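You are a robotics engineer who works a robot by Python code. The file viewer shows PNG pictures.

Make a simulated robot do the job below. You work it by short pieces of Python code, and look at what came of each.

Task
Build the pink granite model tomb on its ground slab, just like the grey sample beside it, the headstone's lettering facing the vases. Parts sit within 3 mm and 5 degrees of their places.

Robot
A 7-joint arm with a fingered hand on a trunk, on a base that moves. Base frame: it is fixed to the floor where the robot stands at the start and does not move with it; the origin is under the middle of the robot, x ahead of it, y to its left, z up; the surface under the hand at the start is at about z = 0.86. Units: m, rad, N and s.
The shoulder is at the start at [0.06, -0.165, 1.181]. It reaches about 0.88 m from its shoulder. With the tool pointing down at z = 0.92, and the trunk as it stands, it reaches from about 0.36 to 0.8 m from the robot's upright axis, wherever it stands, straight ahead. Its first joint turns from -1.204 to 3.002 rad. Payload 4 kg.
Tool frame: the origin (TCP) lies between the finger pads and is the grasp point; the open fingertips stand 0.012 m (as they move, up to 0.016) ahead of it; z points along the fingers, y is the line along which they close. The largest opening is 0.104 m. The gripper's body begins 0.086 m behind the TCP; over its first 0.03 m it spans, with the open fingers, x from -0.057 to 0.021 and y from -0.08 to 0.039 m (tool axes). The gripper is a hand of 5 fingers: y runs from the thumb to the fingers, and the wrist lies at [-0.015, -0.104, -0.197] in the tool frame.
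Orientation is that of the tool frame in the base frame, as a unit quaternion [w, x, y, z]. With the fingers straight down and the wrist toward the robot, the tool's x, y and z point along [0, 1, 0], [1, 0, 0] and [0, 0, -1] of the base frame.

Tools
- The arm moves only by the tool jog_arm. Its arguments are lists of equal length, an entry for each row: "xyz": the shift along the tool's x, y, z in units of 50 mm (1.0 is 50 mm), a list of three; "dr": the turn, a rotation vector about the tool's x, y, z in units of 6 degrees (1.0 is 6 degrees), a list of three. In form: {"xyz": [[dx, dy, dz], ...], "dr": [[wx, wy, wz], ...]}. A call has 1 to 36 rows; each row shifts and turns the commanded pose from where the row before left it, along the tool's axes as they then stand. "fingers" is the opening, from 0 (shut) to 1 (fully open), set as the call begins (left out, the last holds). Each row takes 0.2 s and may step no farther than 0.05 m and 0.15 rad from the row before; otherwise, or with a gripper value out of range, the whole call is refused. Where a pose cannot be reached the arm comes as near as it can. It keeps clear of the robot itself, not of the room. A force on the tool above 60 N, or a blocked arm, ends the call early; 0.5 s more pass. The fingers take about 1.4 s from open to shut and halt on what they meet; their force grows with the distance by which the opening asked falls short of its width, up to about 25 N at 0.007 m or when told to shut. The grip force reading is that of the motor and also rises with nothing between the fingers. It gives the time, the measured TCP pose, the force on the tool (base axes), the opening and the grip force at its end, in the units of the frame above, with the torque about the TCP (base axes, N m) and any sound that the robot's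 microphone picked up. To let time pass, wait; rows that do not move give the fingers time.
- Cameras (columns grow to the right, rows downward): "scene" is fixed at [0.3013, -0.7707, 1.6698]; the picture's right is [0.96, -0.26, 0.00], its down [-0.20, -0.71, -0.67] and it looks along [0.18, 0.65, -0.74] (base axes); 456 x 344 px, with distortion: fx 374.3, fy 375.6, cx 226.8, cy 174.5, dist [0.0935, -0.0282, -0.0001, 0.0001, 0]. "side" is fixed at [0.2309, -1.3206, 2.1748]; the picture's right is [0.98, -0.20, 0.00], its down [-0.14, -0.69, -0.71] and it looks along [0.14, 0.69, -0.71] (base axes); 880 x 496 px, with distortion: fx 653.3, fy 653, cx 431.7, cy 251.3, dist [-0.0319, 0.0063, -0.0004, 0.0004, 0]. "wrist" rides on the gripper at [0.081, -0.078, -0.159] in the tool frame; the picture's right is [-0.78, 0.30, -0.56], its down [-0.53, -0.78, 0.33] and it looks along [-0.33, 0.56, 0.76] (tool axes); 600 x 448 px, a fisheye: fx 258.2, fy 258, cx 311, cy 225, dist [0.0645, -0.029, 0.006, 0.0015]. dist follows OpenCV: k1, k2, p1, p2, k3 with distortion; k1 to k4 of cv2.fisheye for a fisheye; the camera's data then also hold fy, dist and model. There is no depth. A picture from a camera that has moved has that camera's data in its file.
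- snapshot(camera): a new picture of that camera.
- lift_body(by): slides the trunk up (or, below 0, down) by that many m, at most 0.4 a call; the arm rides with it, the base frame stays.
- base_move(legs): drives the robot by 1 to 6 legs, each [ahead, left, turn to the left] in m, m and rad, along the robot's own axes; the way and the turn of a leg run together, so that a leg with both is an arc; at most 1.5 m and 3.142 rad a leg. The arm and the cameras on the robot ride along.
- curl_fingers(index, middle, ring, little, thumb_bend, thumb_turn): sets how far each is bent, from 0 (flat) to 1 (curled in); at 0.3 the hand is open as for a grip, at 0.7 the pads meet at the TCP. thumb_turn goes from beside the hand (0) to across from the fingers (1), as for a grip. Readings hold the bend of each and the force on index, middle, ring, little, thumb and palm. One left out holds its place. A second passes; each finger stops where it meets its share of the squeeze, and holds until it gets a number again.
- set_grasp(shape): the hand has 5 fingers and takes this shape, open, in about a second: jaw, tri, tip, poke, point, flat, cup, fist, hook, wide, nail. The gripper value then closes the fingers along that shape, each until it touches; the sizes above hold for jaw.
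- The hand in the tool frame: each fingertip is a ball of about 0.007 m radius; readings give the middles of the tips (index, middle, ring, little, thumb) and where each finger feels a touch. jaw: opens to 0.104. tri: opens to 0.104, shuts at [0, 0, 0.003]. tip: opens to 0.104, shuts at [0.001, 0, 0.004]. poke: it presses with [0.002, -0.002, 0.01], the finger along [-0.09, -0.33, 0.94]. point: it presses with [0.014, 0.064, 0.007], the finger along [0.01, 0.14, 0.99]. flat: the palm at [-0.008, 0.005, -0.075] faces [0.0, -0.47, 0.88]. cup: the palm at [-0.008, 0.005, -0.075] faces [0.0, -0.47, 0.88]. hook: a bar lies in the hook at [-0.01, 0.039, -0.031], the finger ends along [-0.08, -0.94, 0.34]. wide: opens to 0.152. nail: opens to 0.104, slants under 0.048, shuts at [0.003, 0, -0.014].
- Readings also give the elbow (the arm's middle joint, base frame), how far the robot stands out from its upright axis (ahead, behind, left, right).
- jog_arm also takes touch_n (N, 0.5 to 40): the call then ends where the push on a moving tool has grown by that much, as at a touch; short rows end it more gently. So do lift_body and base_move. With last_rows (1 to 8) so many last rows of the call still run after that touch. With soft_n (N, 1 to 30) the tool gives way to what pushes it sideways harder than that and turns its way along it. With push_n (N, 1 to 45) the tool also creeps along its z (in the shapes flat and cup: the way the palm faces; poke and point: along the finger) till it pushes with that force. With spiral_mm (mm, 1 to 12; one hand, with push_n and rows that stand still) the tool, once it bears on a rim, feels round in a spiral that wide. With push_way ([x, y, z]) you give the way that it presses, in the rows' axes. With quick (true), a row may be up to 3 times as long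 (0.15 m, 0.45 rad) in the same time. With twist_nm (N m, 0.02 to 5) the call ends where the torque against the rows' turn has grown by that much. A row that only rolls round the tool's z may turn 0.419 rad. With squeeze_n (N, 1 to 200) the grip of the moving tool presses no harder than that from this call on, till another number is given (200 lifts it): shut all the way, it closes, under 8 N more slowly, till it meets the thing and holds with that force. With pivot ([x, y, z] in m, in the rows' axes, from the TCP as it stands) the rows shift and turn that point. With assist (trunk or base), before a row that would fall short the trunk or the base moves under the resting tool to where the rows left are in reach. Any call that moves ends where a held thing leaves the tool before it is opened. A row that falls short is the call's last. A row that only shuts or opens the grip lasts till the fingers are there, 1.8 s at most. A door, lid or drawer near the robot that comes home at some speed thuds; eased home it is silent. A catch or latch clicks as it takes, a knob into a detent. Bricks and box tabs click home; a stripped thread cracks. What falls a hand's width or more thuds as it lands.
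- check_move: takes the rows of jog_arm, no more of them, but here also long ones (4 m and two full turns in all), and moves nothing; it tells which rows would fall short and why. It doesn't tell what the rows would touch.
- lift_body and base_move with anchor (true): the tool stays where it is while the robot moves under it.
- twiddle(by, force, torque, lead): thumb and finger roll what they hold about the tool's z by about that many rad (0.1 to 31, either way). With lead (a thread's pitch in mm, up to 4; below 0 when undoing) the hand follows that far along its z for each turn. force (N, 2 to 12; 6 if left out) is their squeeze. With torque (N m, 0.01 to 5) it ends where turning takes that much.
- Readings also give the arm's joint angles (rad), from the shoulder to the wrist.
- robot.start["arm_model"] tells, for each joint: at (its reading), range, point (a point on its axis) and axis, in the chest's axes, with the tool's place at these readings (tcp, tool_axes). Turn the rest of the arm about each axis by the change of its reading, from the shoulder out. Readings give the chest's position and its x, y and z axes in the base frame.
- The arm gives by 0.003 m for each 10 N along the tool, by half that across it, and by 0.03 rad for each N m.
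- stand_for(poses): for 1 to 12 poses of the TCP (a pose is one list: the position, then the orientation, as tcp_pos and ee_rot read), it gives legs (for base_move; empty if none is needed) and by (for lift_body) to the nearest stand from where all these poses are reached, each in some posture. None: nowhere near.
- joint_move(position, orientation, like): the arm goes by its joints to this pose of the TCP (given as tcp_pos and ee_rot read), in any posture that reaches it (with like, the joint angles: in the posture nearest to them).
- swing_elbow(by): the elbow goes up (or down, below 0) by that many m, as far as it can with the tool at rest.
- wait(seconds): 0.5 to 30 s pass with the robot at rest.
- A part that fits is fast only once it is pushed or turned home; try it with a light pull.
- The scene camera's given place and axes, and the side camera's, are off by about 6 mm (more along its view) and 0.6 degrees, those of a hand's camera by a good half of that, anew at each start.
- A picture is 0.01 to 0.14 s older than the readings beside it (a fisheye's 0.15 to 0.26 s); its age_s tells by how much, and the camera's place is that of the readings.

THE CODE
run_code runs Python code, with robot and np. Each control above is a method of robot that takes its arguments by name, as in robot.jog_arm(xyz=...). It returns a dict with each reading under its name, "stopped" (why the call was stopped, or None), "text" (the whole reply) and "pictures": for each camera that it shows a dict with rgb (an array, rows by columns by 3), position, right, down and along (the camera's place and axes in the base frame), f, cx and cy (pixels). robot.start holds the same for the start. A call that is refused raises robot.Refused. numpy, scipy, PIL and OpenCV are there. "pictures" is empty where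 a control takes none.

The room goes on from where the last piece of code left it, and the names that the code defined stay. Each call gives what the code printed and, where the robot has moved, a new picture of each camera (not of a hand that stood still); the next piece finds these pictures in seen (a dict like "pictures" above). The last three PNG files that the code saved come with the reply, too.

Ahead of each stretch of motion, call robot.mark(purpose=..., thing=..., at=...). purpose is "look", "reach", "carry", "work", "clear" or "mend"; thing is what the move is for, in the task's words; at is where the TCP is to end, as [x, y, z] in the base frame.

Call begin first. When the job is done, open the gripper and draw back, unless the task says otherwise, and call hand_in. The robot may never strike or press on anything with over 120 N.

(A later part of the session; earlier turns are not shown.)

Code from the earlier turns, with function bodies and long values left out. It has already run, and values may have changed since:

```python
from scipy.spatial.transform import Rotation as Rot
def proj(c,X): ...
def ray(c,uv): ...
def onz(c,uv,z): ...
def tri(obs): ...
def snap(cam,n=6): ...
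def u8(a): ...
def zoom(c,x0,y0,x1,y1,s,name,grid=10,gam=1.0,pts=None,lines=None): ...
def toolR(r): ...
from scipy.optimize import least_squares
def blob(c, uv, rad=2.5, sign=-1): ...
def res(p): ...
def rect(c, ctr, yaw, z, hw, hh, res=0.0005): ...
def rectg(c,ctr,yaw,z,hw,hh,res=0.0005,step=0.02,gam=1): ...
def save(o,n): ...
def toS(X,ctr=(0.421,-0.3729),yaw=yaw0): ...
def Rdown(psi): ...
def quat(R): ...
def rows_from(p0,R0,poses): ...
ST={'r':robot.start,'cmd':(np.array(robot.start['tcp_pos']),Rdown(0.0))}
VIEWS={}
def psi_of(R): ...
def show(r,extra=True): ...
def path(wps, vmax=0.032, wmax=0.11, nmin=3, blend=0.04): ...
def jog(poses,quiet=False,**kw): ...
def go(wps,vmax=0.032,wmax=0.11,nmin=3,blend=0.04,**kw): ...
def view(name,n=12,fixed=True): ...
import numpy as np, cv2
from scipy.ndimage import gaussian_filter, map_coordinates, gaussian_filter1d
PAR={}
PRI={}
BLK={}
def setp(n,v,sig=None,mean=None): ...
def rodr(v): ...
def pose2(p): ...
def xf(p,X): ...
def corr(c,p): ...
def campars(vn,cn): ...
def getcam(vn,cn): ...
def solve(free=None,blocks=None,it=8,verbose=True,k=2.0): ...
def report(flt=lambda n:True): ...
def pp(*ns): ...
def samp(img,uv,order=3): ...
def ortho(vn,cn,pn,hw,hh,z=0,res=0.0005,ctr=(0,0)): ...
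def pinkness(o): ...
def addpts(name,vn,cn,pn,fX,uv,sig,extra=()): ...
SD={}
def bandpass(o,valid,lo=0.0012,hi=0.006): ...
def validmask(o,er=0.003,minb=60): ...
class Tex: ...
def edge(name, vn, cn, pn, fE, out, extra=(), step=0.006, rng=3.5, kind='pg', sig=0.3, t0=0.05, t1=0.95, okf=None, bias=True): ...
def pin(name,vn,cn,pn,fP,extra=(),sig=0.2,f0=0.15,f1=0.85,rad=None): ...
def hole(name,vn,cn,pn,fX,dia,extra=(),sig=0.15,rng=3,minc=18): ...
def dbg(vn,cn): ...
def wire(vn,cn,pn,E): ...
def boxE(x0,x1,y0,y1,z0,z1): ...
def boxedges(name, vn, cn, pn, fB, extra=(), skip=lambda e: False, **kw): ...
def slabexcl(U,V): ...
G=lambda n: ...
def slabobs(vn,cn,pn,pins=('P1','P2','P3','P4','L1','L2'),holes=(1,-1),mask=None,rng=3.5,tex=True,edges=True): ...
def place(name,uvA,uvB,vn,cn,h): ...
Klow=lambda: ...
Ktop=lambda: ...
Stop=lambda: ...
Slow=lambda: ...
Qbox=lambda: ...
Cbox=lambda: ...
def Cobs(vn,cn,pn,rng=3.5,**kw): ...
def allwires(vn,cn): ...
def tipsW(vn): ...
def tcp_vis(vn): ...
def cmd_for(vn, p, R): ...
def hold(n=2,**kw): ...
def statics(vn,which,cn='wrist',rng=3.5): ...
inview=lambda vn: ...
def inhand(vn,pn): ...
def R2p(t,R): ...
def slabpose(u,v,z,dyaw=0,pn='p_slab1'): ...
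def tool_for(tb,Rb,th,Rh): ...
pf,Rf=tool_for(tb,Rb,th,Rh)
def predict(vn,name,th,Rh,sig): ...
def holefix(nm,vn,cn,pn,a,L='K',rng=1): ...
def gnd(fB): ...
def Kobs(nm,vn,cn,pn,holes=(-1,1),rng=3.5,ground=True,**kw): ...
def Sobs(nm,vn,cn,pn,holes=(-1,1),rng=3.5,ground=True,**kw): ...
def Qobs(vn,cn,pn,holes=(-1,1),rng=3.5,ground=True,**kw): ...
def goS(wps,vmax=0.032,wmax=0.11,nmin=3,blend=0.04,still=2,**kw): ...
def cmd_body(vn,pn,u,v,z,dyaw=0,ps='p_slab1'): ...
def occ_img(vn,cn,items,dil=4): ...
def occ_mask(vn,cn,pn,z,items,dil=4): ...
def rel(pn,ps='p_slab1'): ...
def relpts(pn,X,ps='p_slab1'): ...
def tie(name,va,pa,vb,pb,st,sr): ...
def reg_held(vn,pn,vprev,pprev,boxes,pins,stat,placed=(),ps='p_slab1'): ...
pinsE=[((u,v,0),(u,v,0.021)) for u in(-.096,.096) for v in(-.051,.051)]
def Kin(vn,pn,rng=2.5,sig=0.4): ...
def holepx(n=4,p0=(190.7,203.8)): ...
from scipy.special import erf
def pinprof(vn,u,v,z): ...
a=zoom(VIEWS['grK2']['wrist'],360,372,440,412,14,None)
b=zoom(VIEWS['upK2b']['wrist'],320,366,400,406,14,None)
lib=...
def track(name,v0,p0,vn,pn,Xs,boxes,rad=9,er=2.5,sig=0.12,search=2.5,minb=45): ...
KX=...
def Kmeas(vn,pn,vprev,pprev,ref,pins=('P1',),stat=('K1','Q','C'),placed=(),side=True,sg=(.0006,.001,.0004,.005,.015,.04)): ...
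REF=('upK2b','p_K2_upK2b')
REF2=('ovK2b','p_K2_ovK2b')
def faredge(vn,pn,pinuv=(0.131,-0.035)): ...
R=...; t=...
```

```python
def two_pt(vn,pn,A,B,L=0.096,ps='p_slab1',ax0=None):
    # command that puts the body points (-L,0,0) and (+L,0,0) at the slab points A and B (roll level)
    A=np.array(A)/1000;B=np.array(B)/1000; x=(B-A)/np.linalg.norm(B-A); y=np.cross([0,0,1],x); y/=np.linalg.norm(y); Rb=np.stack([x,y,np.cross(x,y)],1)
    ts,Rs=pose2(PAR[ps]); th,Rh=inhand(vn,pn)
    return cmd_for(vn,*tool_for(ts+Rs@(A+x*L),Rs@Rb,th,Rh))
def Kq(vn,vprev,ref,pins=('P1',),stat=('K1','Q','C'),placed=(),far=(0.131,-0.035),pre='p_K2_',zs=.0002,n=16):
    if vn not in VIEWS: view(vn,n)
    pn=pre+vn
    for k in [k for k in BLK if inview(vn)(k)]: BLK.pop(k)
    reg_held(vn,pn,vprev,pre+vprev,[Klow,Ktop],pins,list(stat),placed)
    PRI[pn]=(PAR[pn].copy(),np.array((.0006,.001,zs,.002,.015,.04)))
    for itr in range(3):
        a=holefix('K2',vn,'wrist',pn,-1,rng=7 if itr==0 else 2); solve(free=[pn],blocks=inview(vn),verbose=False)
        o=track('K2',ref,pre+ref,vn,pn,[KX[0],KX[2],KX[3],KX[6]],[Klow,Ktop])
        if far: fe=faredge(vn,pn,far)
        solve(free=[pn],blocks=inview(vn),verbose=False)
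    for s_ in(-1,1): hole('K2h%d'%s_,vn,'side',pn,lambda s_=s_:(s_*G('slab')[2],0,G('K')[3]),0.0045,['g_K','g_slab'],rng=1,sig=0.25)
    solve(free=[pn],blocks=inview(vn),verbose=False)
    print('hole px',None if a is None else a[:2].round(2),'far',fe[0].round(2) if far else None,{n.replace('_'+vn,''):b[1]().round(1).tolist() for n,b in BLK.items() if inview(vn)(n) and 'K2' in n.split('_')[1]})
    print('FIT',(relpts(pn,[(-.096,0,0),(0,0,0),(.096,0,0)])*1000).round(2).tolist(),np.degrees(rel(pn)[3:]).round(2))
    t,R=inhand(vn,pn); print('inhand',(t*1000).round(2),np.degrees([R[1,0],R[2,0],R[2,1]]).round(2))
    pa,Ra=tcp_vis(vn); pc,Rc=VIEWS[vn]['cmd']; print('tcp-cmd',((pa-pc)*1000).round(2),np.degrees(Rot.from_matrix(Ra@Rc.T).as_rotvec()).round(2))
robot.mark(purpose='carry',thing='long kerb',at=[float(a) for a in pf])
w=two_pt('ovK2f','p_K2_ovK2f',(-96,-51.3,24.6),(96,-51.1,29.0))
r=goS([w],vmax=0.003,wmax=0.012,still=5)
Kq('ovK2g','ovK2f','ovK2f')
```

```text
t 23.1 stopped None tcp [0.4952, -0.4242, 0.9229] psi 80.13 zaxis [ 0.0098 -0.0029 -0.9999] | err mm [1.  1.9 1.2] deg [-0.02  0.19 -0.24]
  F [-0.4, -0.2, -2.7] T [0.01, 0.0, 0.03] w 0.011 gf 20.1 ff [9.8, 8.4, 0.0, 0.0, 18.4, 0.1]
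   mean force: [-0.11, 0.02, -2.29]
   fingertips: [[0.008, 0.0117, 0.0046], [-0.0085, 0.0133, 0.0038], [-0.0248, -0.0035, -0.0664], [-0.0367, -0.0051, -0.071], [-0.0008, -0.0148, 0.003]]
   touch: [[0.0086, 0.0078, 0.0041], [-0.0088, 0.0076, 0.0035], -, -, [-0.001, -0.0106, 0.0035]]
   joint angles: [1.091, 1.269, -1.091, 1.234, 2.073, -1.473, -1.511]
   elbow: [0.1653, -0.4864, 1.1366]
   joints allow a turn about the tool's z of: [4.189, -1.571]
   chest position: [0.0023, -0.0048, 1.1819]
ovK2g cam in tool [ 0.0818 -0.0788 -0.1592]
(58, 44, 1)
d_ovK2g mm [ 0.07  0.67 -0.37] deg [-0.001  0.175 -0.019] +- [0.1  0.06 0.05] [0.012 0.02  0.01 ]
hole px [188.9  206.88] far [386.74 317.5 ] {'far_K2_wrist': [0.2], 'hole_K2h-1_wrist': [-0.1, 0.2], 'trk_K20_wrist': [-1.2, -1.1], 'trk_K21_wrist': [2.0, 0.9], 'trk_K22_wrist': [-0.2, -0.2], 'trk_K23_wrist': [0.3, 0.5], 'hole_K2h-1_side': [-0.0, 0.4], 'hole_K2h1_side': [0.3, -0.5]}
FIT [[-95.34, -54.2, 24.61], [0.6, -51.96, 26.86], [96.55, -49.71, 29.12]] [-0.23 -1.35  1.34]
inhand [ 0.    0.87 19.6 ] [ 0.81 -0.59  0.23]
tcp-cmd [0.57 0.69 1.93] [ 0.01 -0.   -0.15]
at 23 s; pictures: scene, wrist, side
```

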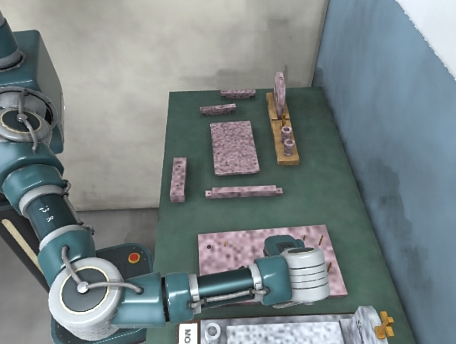

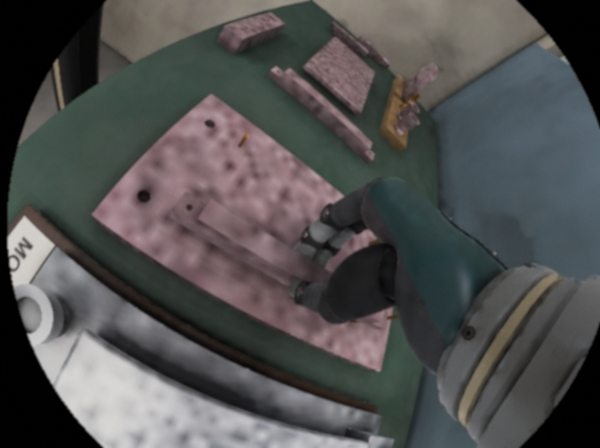

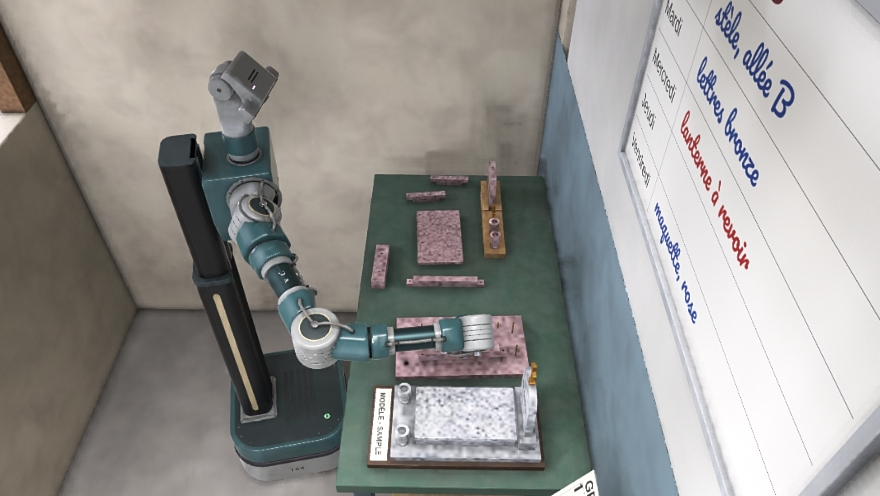

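```python
r=hold(6,fingers=0.097,squeeze_n=200)
Kq('ovK2h','ovK2g','ovK2g')
```

```text
t 24.8 stopped None tcp [0.4956, -0.4241, 0.923] psi 80.13 zaxis [ 0.0098 -0.0029 -0.9999] | err mm [1.4 2.  1.3] deg [-0.02  0.19 -0.24]
  F [0.0, 0.2, -0.2] T [0.02, -0.02, -0.03] w 0.0096 gf 0.0 ff [0.0, 0.0, 0.0, 0.0, 0.1, 0.0]
   mean force: [0.23, 0.14, -0.57]
   fingertips: [[0.0082, 0.0126, 0.0039], [-0.0089, 0.0128, 0.0038], [-0.0249, -0.0072, -0.0565], [-0.0352, -0.0086, -0.0623], [-0.0003, -0.0127, 0.0034]]
   joint angles: [1.093, 1.265, -1.091, 1.23, 2.072, -1.475, -1.513]
   elbow: [0.1712, -0.4828, 1.1333]
   joints allow a turn about the tool's z of: [4.189, -1.571]
   chest position: [0.002, -0.0046, 1.1819]
ovK2h cam in tool [ 0.0818 -0.0788 -0.1592]
(60, 44, 1)
d_ovK2h mm [ 0.13  0.76 -0.45] deg [ 0.01   0.177 -0.011] +- [0.1  0.07 0.05] [0.013 0.02  0.01 ]
hole px [188.38 210.03] far [390.15 317.02] {'far_K2_wrist': [-0.6], 'hole_K2h-1_wrist': [0.1, 0.3], 'trk_K20_wrist': [-0.2, -1.7], 'hole_K2h-1_side': [0.9, 0.3], 'hole_K2h1_side': [-11.2, -0.4]}
FIT [[-93.72, -54.86, 21.57], [2.11, -53.4, 27.09], [97.94, -51.94, 32.61]] [-0.23 -3.3   0.87]
inhand [-1.04 -0.66 19.55] [ 0.35 -2.53  0.23]
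tcp-cmd [1.03 0.69 2.09] [ 0.01 -0.01 -0.15]
at 25 s; pictures: scene, wrist, side
```

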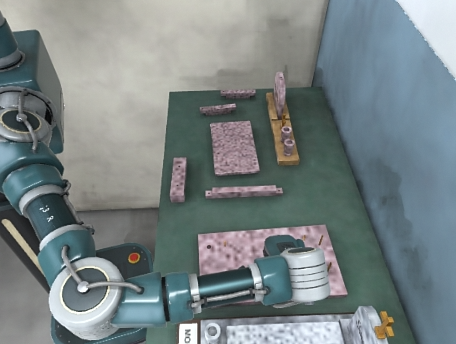

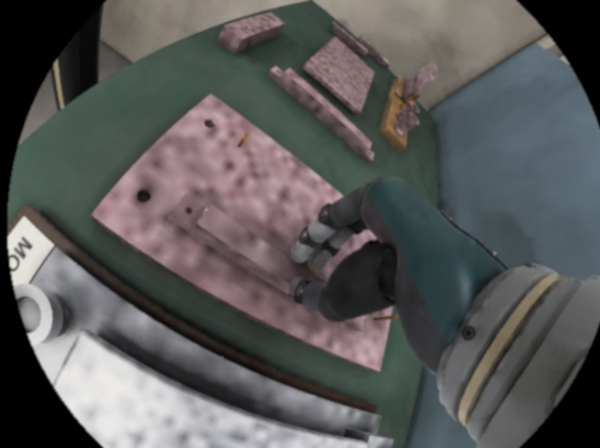

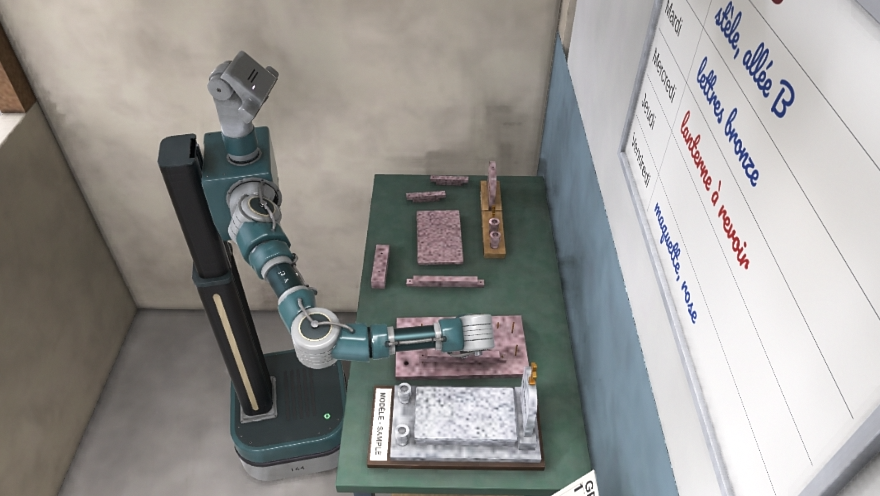

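```python
v=VIEWS['ovK2h']
print(ST['r']['text'])
zoom(v['wrist'],140,160,420,380,4.5,'a.png',grid=20,lines=wire('ovK2h','wrist','p_slab1',pinsE))
save(np.vstack([zoom(q['side'],410,340,520,375,12,None) for q in(VIEWS['ovK2g'],v)]),'b.png')
```

```text
time_s: 24.8
tcp_pos: [0.4956, -0.4241, 0.923]
ee_rot: [0.005, 0.086, 0.996, -0.001]
contact_force: [0.0, 0.2, -0.2]
mean force: [0.23, 0.14, -0.57]
torque: [0.02, -0.02, -0.03]
gripper_width: 0.0096
grip_force: 0.0
shape: tri
bend: [0.66, 0.66, 0.96, 0.96, 0.66, 1.0]
finger forces: [0.0, 0.0, 0.0, 0.0, 0.1, 0.0]
fingertips: [[0.0082, 0.0126, 0.0039], [-0.0089, 0.0128, 0.0038], [-0.0249, -0.0072, -0.0565], [-0.0352, -0.0086, -0.0623], [-0.0003, -0.0127, 0.0034]]
joint angles: [1.093, 1.265, -1.091, 1.23, 2.072, -1.475, -1.513]
elbow: [0.1712, -0.4828, 1.1333]
joints allow a turn about the tool's z of: [4.189, -1.571]
trunk travel left (down, up): [-0.676, 0.234]
robot x, y, heading: [0.0005, 0.0021, 0.002]
stands out: [0.56, 0.24, 0.24, 0.586]
chest position: [0.002, -0.0046, 1.1819]
chest axes: [[1.0, 0.0, -0.002], [0.0, 1.0, 0.0042], [0.002, -0.0042, 1.0]]
at 25 s; pictures: a.png, b.png
```

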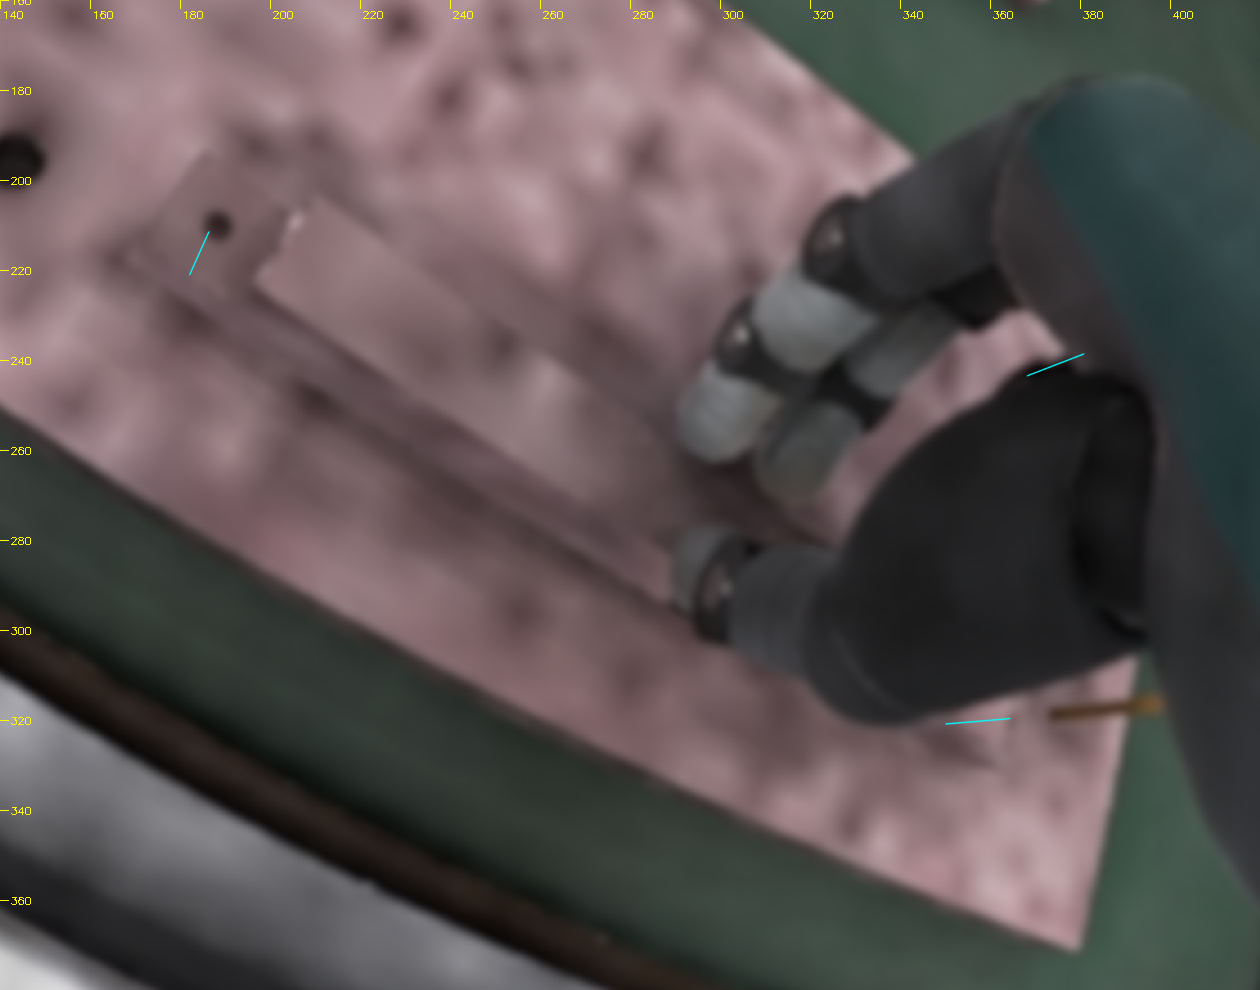

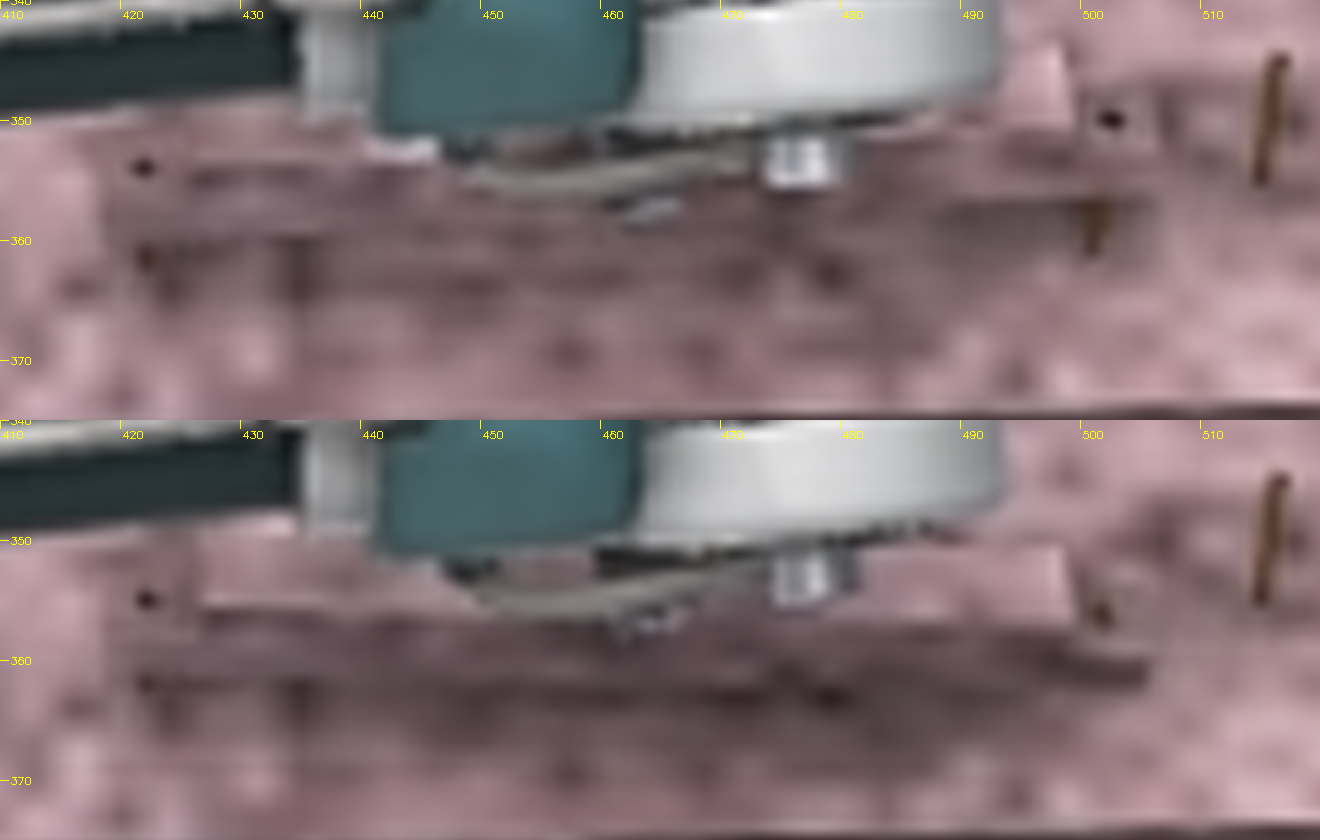

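```python
vn='ovK2h'; pn='p_K2_ovK2h'
for k in [k for k in BLK if inview(vn)(k) and 'K2' in k.split('_')[1]]: BLK.pop(k)
c=getcam(vn,'wrist')
for z in np.arange(0.016,0.032,0.002): print(round(z,3),proj(c,xf(PAR['p_slab1'],[-.096,-.0511,z])).round(2),proj(getcam(vn,'side'),xf(PAR['p_slab1'],[-.096,-.0511,z])).round(2))
def setrel(pn,A,B,L=0.096,ps='p_slab1'):
    A=np.array(A)/1000;B=np.array(B)/1000; x=(B-A)/np.linalg.norm(B-A); y=np.cross([0,0,1],x); y/=np.linalg.norm(y); Rb=np.stack([x,y,np.cross(x,y)],1)
    ts,Rs=pose2(PAR[ps]); setp(pn,R2p(ts+Rs@(A+x*L),Rs@Rb),[.01,.01,.01,.01,.1,.1])
setrel(pn,(-96.3,-51.1,13),(95.5,-51.1,2))
zoom(VIEWS[vn]['wrist'],150,170,410,345,5,'a.png',grid=20,lines=wire(vn,'wrist',pn,boxE(*Klow())+boxE(*Ktop())))
zoom(VIEWS[vn]['side'],410,340,520,375,12,'b.png',lines=wire(vn,'side',pn,boxE(*Klow())+boxE(*Ktop())))
```

```text
0.016 [185.17 213.92] [421.84 358.16]
0.018 [185.6  212.96] [421.83 357.66]
0.02 [186.05 211.98] [421.83 357.17]
0.022 [186.5  210.98] [421.82 356.67]
0.024 [186.96 209.97] [421.81 356.17]
0.026 [187.43 208.94] [421.8  355.67]
0.028 [187.91 207.89] [421.79 355.17]
0.03 [188.4  206.82] [421.78 354.66]
at 25 s; pictures: a.png, b.png
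```

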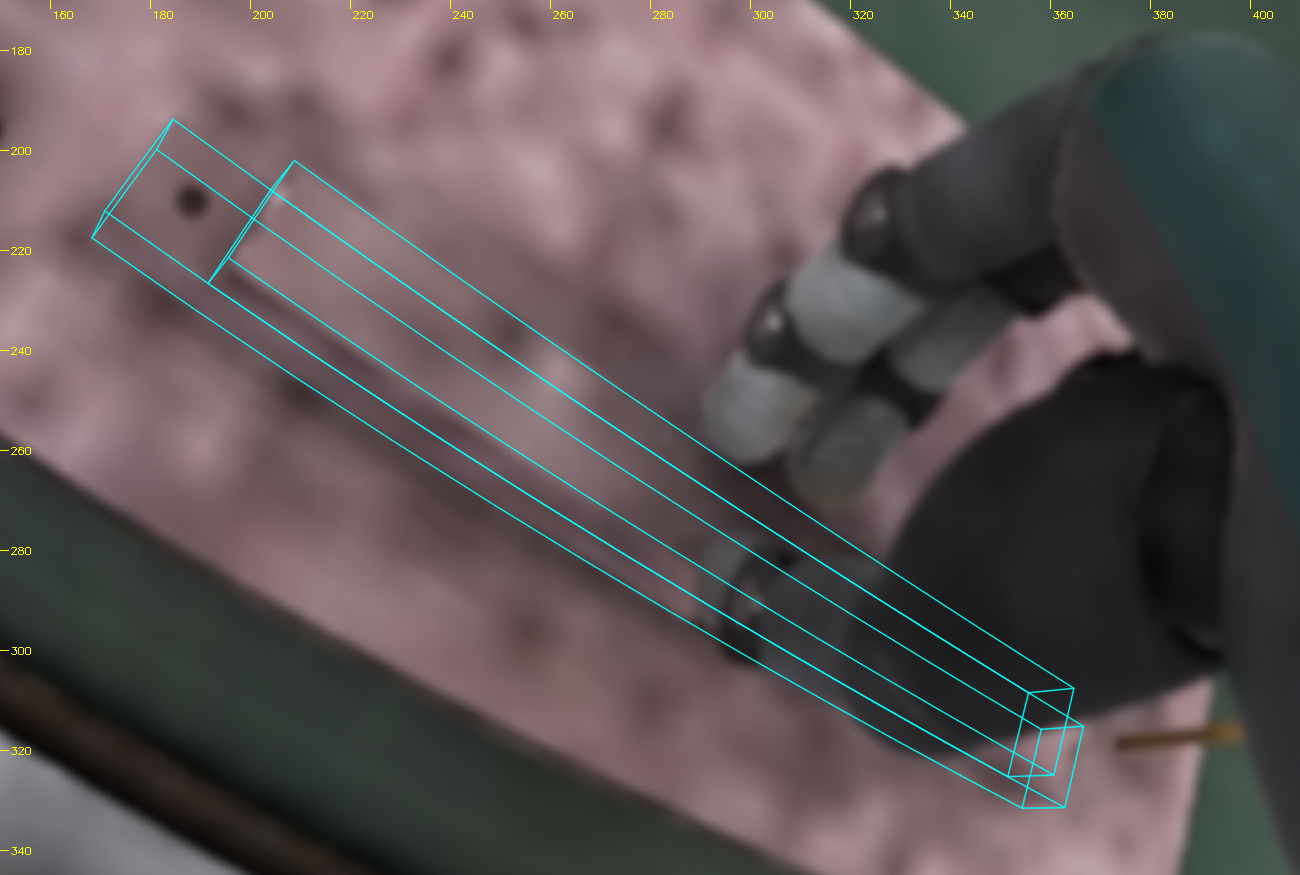

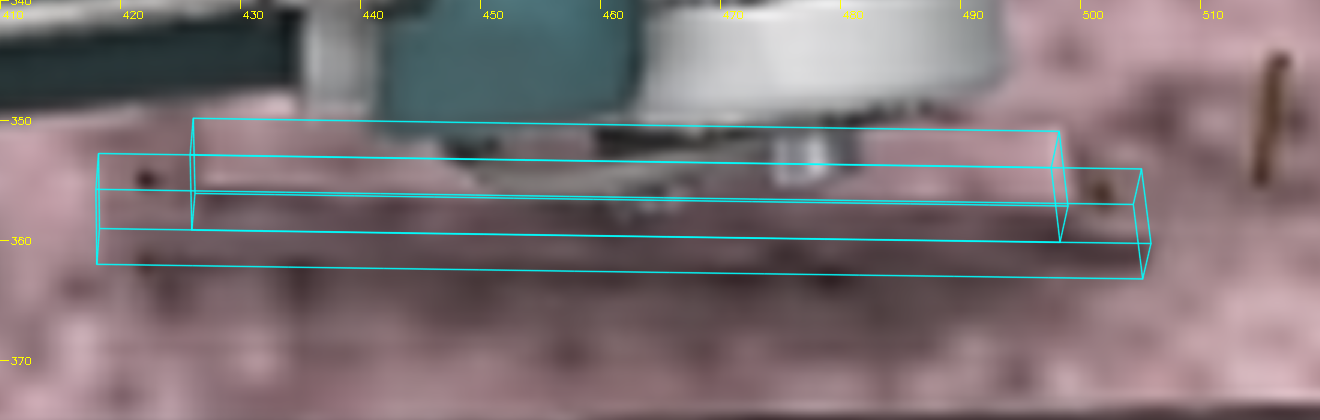

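```python
Rs=rodr([0,0,PAR['p_slab1'][5]]); Rt=Rdown(PAR['p_slab1'][5]+np.pi/2)
def cs(vn,u,v,z,R=None,ps='p_slab1'): return cmd_for(vn,xf(PAR[ps],[u,v,z]),Rt if R is None else R)
tg=xf(PAR['p_slab1'],[-0.062,-0.0511,0.034])
robot.mark(purpose='mend',thing='long kerb',at=[float(a) for a in tg])
r=go([cs('ovK2h',-0.012,-0.0515,0.056),cs('ovK2h',-0.062,-0.0515,0.057),cs('ovK2h',-0.062,-0.0515,0.053)],vmax=0.016,blend=0.01,fingers=0.015)
def line(w,step):
    p0,R0=ST['cmd']; n=max(1,int(np.ceil(np.linalg.norm(w[0]-p0)/step))); rv=Rot.from_matrix(w[1]@R0.T).as_rotvec()
    return [(p0+(w[0]-p0)*(i+1)/n,rodr(rv*(i+1)/n)@R0) for i in range(n)]
r=jog(line(cs('ovK2h',-0.062,-0.0515,0.032),0.003),touch_n=6)
print(r['text'][:300])
```

```text
t 26.7 stopped None tcp [0.4351, -0.4133, 0.9312] psi 79.79 zaxis [ 2.e-03 -2.e-04 -1.e+00] | err mm [2.4 0.3 3.2] deg [ 0.   -0.12 -0.06]
  F [1.7, 0.4, 2.7] T [0.03, 0.01, -0.03] w 0.0001 gf 24.9 ff [0.0, 0.0, 0.1, 0.0, 0.0, 0.1]
   fingertips: [[0.0079, 0.0007, 0.0033], [-0.0084, -0.0032, -0.0022], [-0.024, -0.0057, -0.0634], [-0.036, -0.0072, -0.069], [-0.0004, 0.0075, -0.0007]]
   joint angles: [0.993, 1.466, -1.084, 1.499, 2.162, -1.372, -1.468]
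   elbow: [0.1122, -0.5016, 1.1595]
   joints allow a turn about the tool's z of: [3.84, -1.92]
   chest position: [0.0019, -0.0046, 1.1819]
t 27.9 stopped stopped in row 4: the force on the tool changed by as much as was asked; the commanded pose now lies on the row's line, as far along as the tool got tcp [0.4332, -0.4131, 0.9307] psi 79.56 zaxis [ 0.0062  0.0014 -1.    ] | err mm [ 0.5  0.5 23.7] deg [ 0.1  -0.36 -0.28]
  F [-0.4, -0.3, 2.4] T [-0.01, 0.0, -0.01] w 0.0001 gf 25.0 ff [0.0, 0.0, 0.0, 0.1, 0.0, 0.0]
   fingertips: [[0.0031, 0.0008, 0.0017], [-0.0096, -0.0048, -0.0029], [-0.0253, -0.0051, -0.066], [-0.0373, -0.0065, -0.0712], [-0.0032, 0.009, -0.003]]
   joint angles: [0.988, 1.47, -1.082, 1.501, 2.166, -1.368, -1.47]
   elbow: [0.1099, -0.5025, 1.1618]
   joints allow a turn about the tool's z of: [3.84, -1.92]
   chest position: [0.0018, -0.0046, 1.1823]
   stopped in row 4: the force on the tool changed by as much as was asked; the commanded pose now lies on the row's line, as far along as the tool got
time_s: 27.9
tcp_pos: [0.4332, -0.4131, 0.9307]
ee_rot: [0.003, 0.091, 0.996, 0.001]
contact_force: [-0.4, -0.3, 2.4]
torque: [-0.01, 0.0, -0.01]
gripper_width: 0.0001
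grip_force: 25.0
shape: tri
bend: [0.72, 0.75, 1.0, 1.0, 0.73, 1.0]
finger forces: [0.0, 0.0, 0.0, 0.1, 0.0, 0.0]
fingertips: [[0.00
at 28 s; pictures: scene, wrist, side
```

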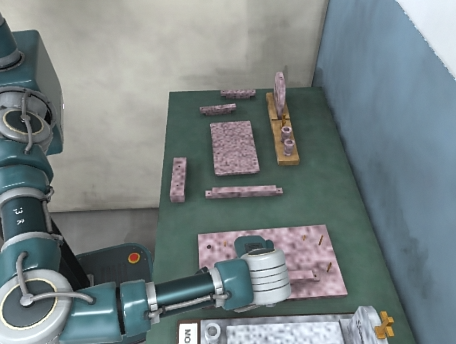

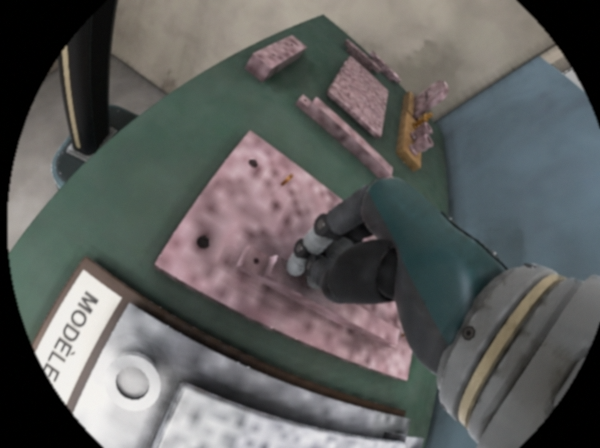

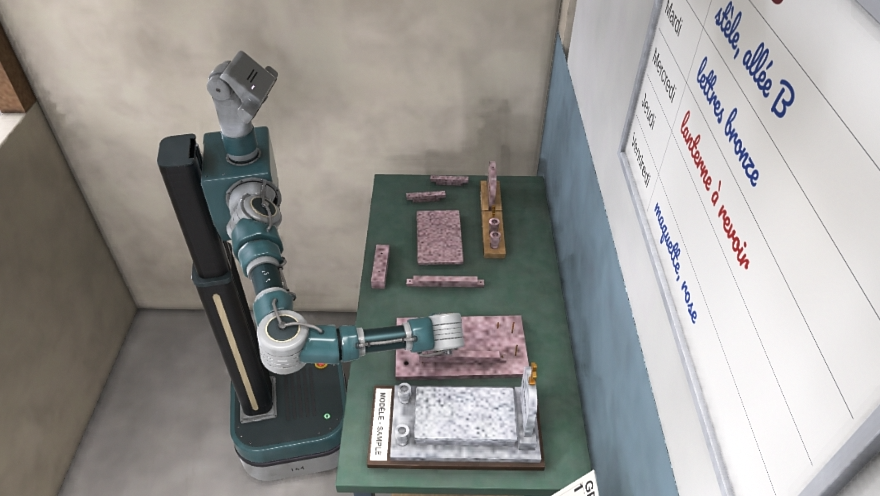

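```python
def resync(R=None,off=(0.0005,0.0005,0.002)):
    ST['cmd']=(np.array(ST['r']['tcp_pos'])-off,ST['cmd'][1] if R is None else R)
resync()
r=robot.wait(seconds=0.5); ST['r']=r; show(r)
vn='prK2'; v=view(vn)
setrel('p_K2_pr',(-96,-51.1,14),(96,-51.1,3))
def reg(vn,placed=(),pins=(),stat=(),ps='p_slab1',**kw):
    for k in [k for k in BLK if inview(vn)(k)]: BLK.pop(k)
    for itr in range(2):
        o=slabobs(vn,'wrist',ps,pins=pins,mask=occ_mask(vn,'wrist',ps,0,list(placed)),**kw); statics(vn,list(stat))
        for k in [k for k in BLK if inview(vn)(k) and k.startswith(('hole_K1','hole_Q'))]: BLK.pop(k)
        solve(free=['d_'+vn],blocks=inview(vn),verbose=False)
    print(o); pp('d_'+vn); pa,Ra=tcp_vis(vn); ts,Rs=pose2(PAR[ps]); print('tcp in slab',((pa-ts)@Rs*1000).round(1))
reg(vn,[('p_K2_pr',Klow()),('p_K2_pr',Ktop())],('P1',),('K1','Q','C'))
zoom(v['wrist'],200,200,420,390,5.5,'a.png',grid=20,lines=wire(vn,'wrist','p_slab1',pinsE))
save(np.vstack([zoom(q['side'],410,340,520,375,12,None) for q in(VIEWS['ovK2h'],v)]+[zoom(v['scene'],215,260,325,295,12,None)]),'b.png')
c=getcam(vn,'wrist')
for z in np.arange(0.012,0.032,0.004): print(round(z,3),proj(c,xf(PAR['p_slab1'],[-.096,-.0511,z])).round(2))
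print(blob(c,(256.5,261),5))
```

```text
t 28.4 stopped None tcp [0.4337, -0.4131, 0.9304] psi 79.56 zaxis [ 0.0062  0.0014 -1.    ] | err mm [1.  0.5 1.7] deg [ 0.1  -0.36 -0.28]
  F [0.8, -0.2, 3.1] T [0.0, 0.0, -0.01] w 0.0001 gf 24.8 ff [0.0, 0.0, 0.0, 0.1, 0.0, 0.1]
   mean force: [1.42, -0.68, 2.63]
   fingertips: [[0.0057, 0.0007, 0.0022], [-0.0096, -0.0048, -0.0029], [-0.0253, -0.0051, -0.066], [-0.0373, -0.0065, -0.0712], [-0.0014, 0.0096, -0.0012]]
   joint angles: [0.988, 1.47, -1.082, 1.503, 2.166, -1.367, -1.471]
   elbow: [0.1094, -0.5021, 1.1632]
   chest position: [0.0011, -0.0047, 1.181]
prK2 cam in tool [ 0.0813 -0.0779 -0.1594]
(50, 36, 1)
d_prK2 mm [0.17 1.42 0.52] deg [ 0.061  0.23  -0.007] +- [0.11 0.07 0.07] [0.013 0.021 0.013]
tcp in slab [-61.3 -51.7  53.1]
0.012 [245.8  261.22]
0.016 [247.53 260.17]
0.02 [249.33 259.08]
0.024 [251.18 257.95]
0.028 [253.09 256.79]
[255.37537003 260.85221192]
at 29 s; pictures: scene, wrist, side, a.png, b.png
```

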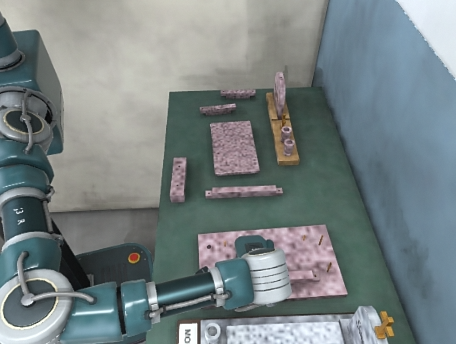

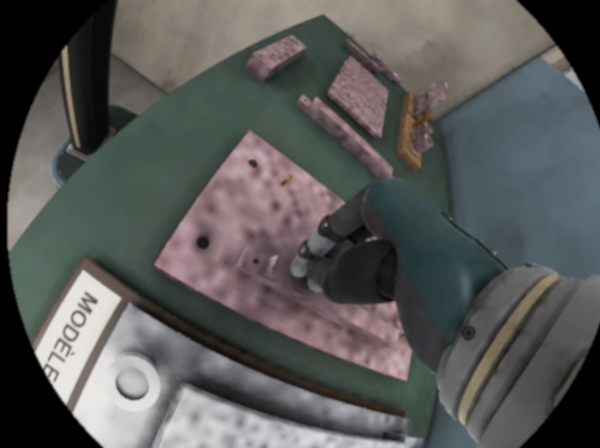

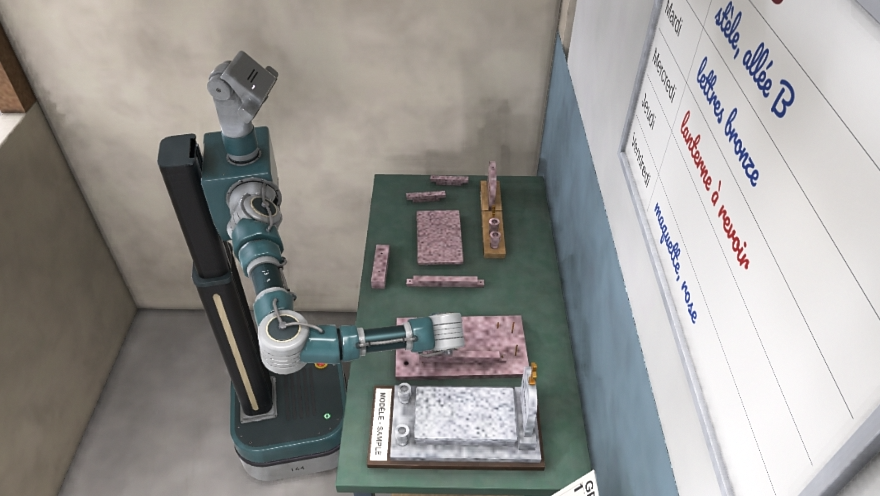

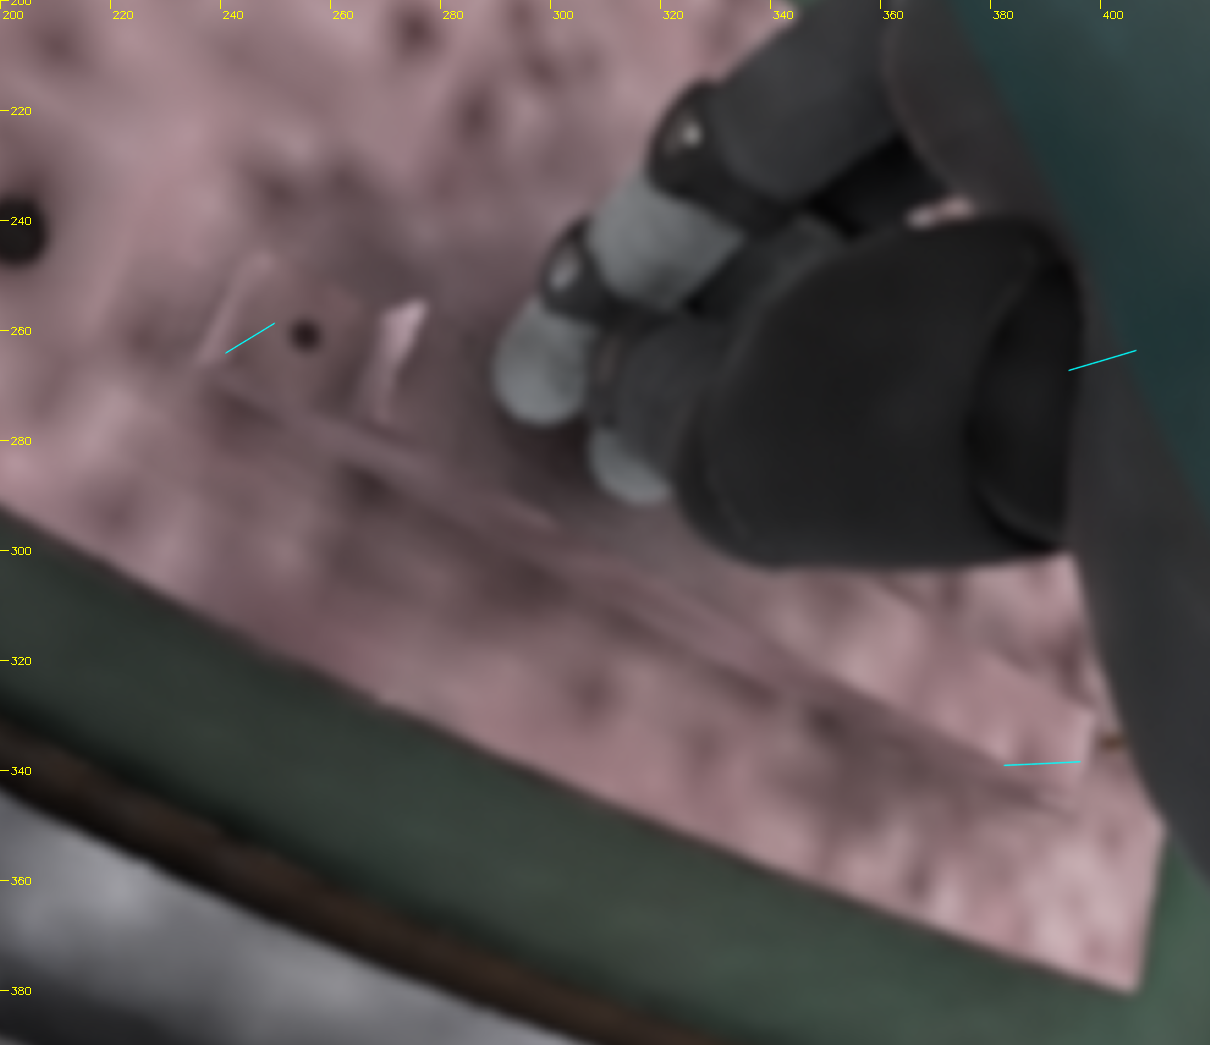

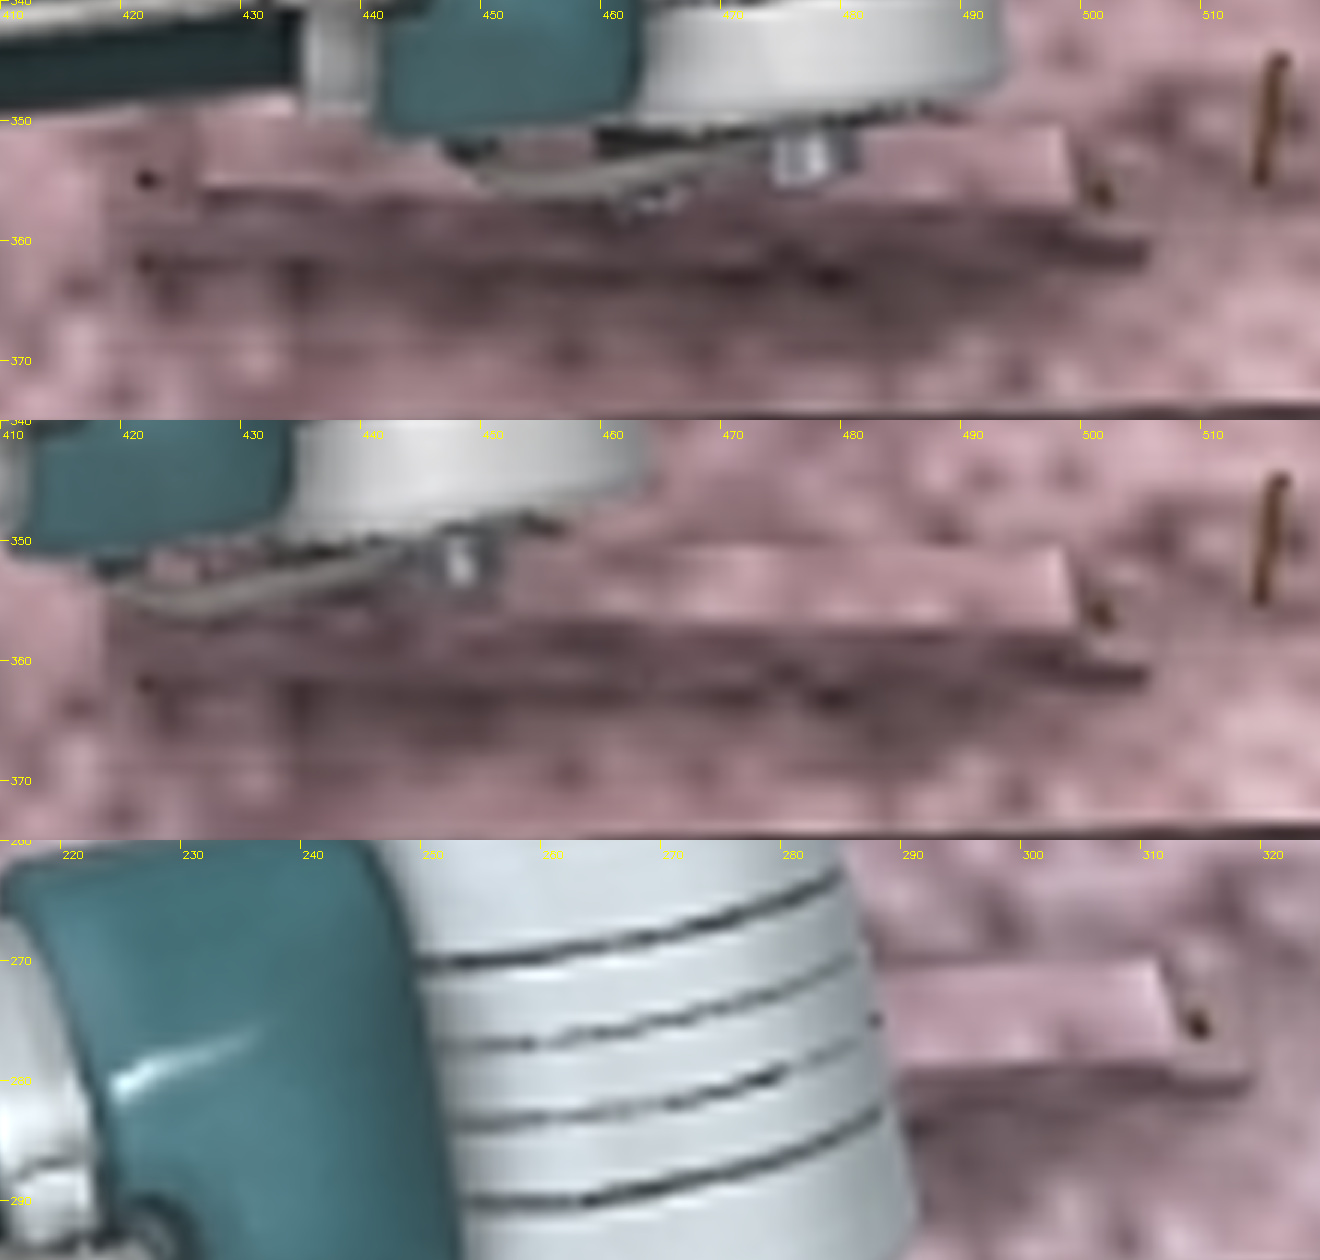

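```python
ts,Rs=pose2(PAR['p_slab1'])
X,e=tri([(getcam('ovK2h','wrist'),(188.38,210.03)),(getcam('prK2','wrist'),(255.37,260.85)),]); print(((X-ts)@Rs*1000).round(2),e)
for cn,uv,vn in[('scene',(314.8,275.4),'prK2'),('side',(501.8,356.2),'prK2')]:
    for z in(0.012,0.016,0.02,0.024): print(cn,z,proj(getcam(vn,cn),xf(PAR['p_slab1'],[.096,-.0511,z])).round(2))
A=((X-ts)@Rs*1000)-[1,0,12]
for zf in(4,8):
    setrel('p_K2_pr',A,(95,-51.1,zf))
    a=zoom(VIEWS['prK2']['wrist'],220,230,420,360,6,None,lines=wire('prK2','wrist','p_K2_pr',boxE(*Klow())+boxE(*Ktop())))
    b=zoom(VIEWS['prK2']['scene'],280,262,330,292,12,None,lines=wire('prK2','scene','p_K2_pr',boxE(*Klow())+boxE(*Ktop())))
    c_=zoom(VIEWS['prK2']['side'],465,343,515,373,12,None,lines=wire('prK2','side','p_K2_pr',boxE(*Klow())+boxE(*Ktop())))
    save(np.vstack([a,np.hstack([b,c_])]),'a.png' if zf==4 else 'b.png')
```

```text
[-94.41 -55.19  33.68] [array([-0.26,  0.34]), array([ 0.22, -0.32])]
scene 0.012 [314.44 276.43]
scene 0.016 [314.73 275.58]
scene 0.02 [315.03 274.73]
scene 0.024 [315.33 273.87]
side 0.012 [501.69 357.57]
side 0.016 [501.82 356.58]
side 0.02 [501.94 355.59]
side 0.024 [502.07 354.59]
at 29 s; pictures: a.png, b.png
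```

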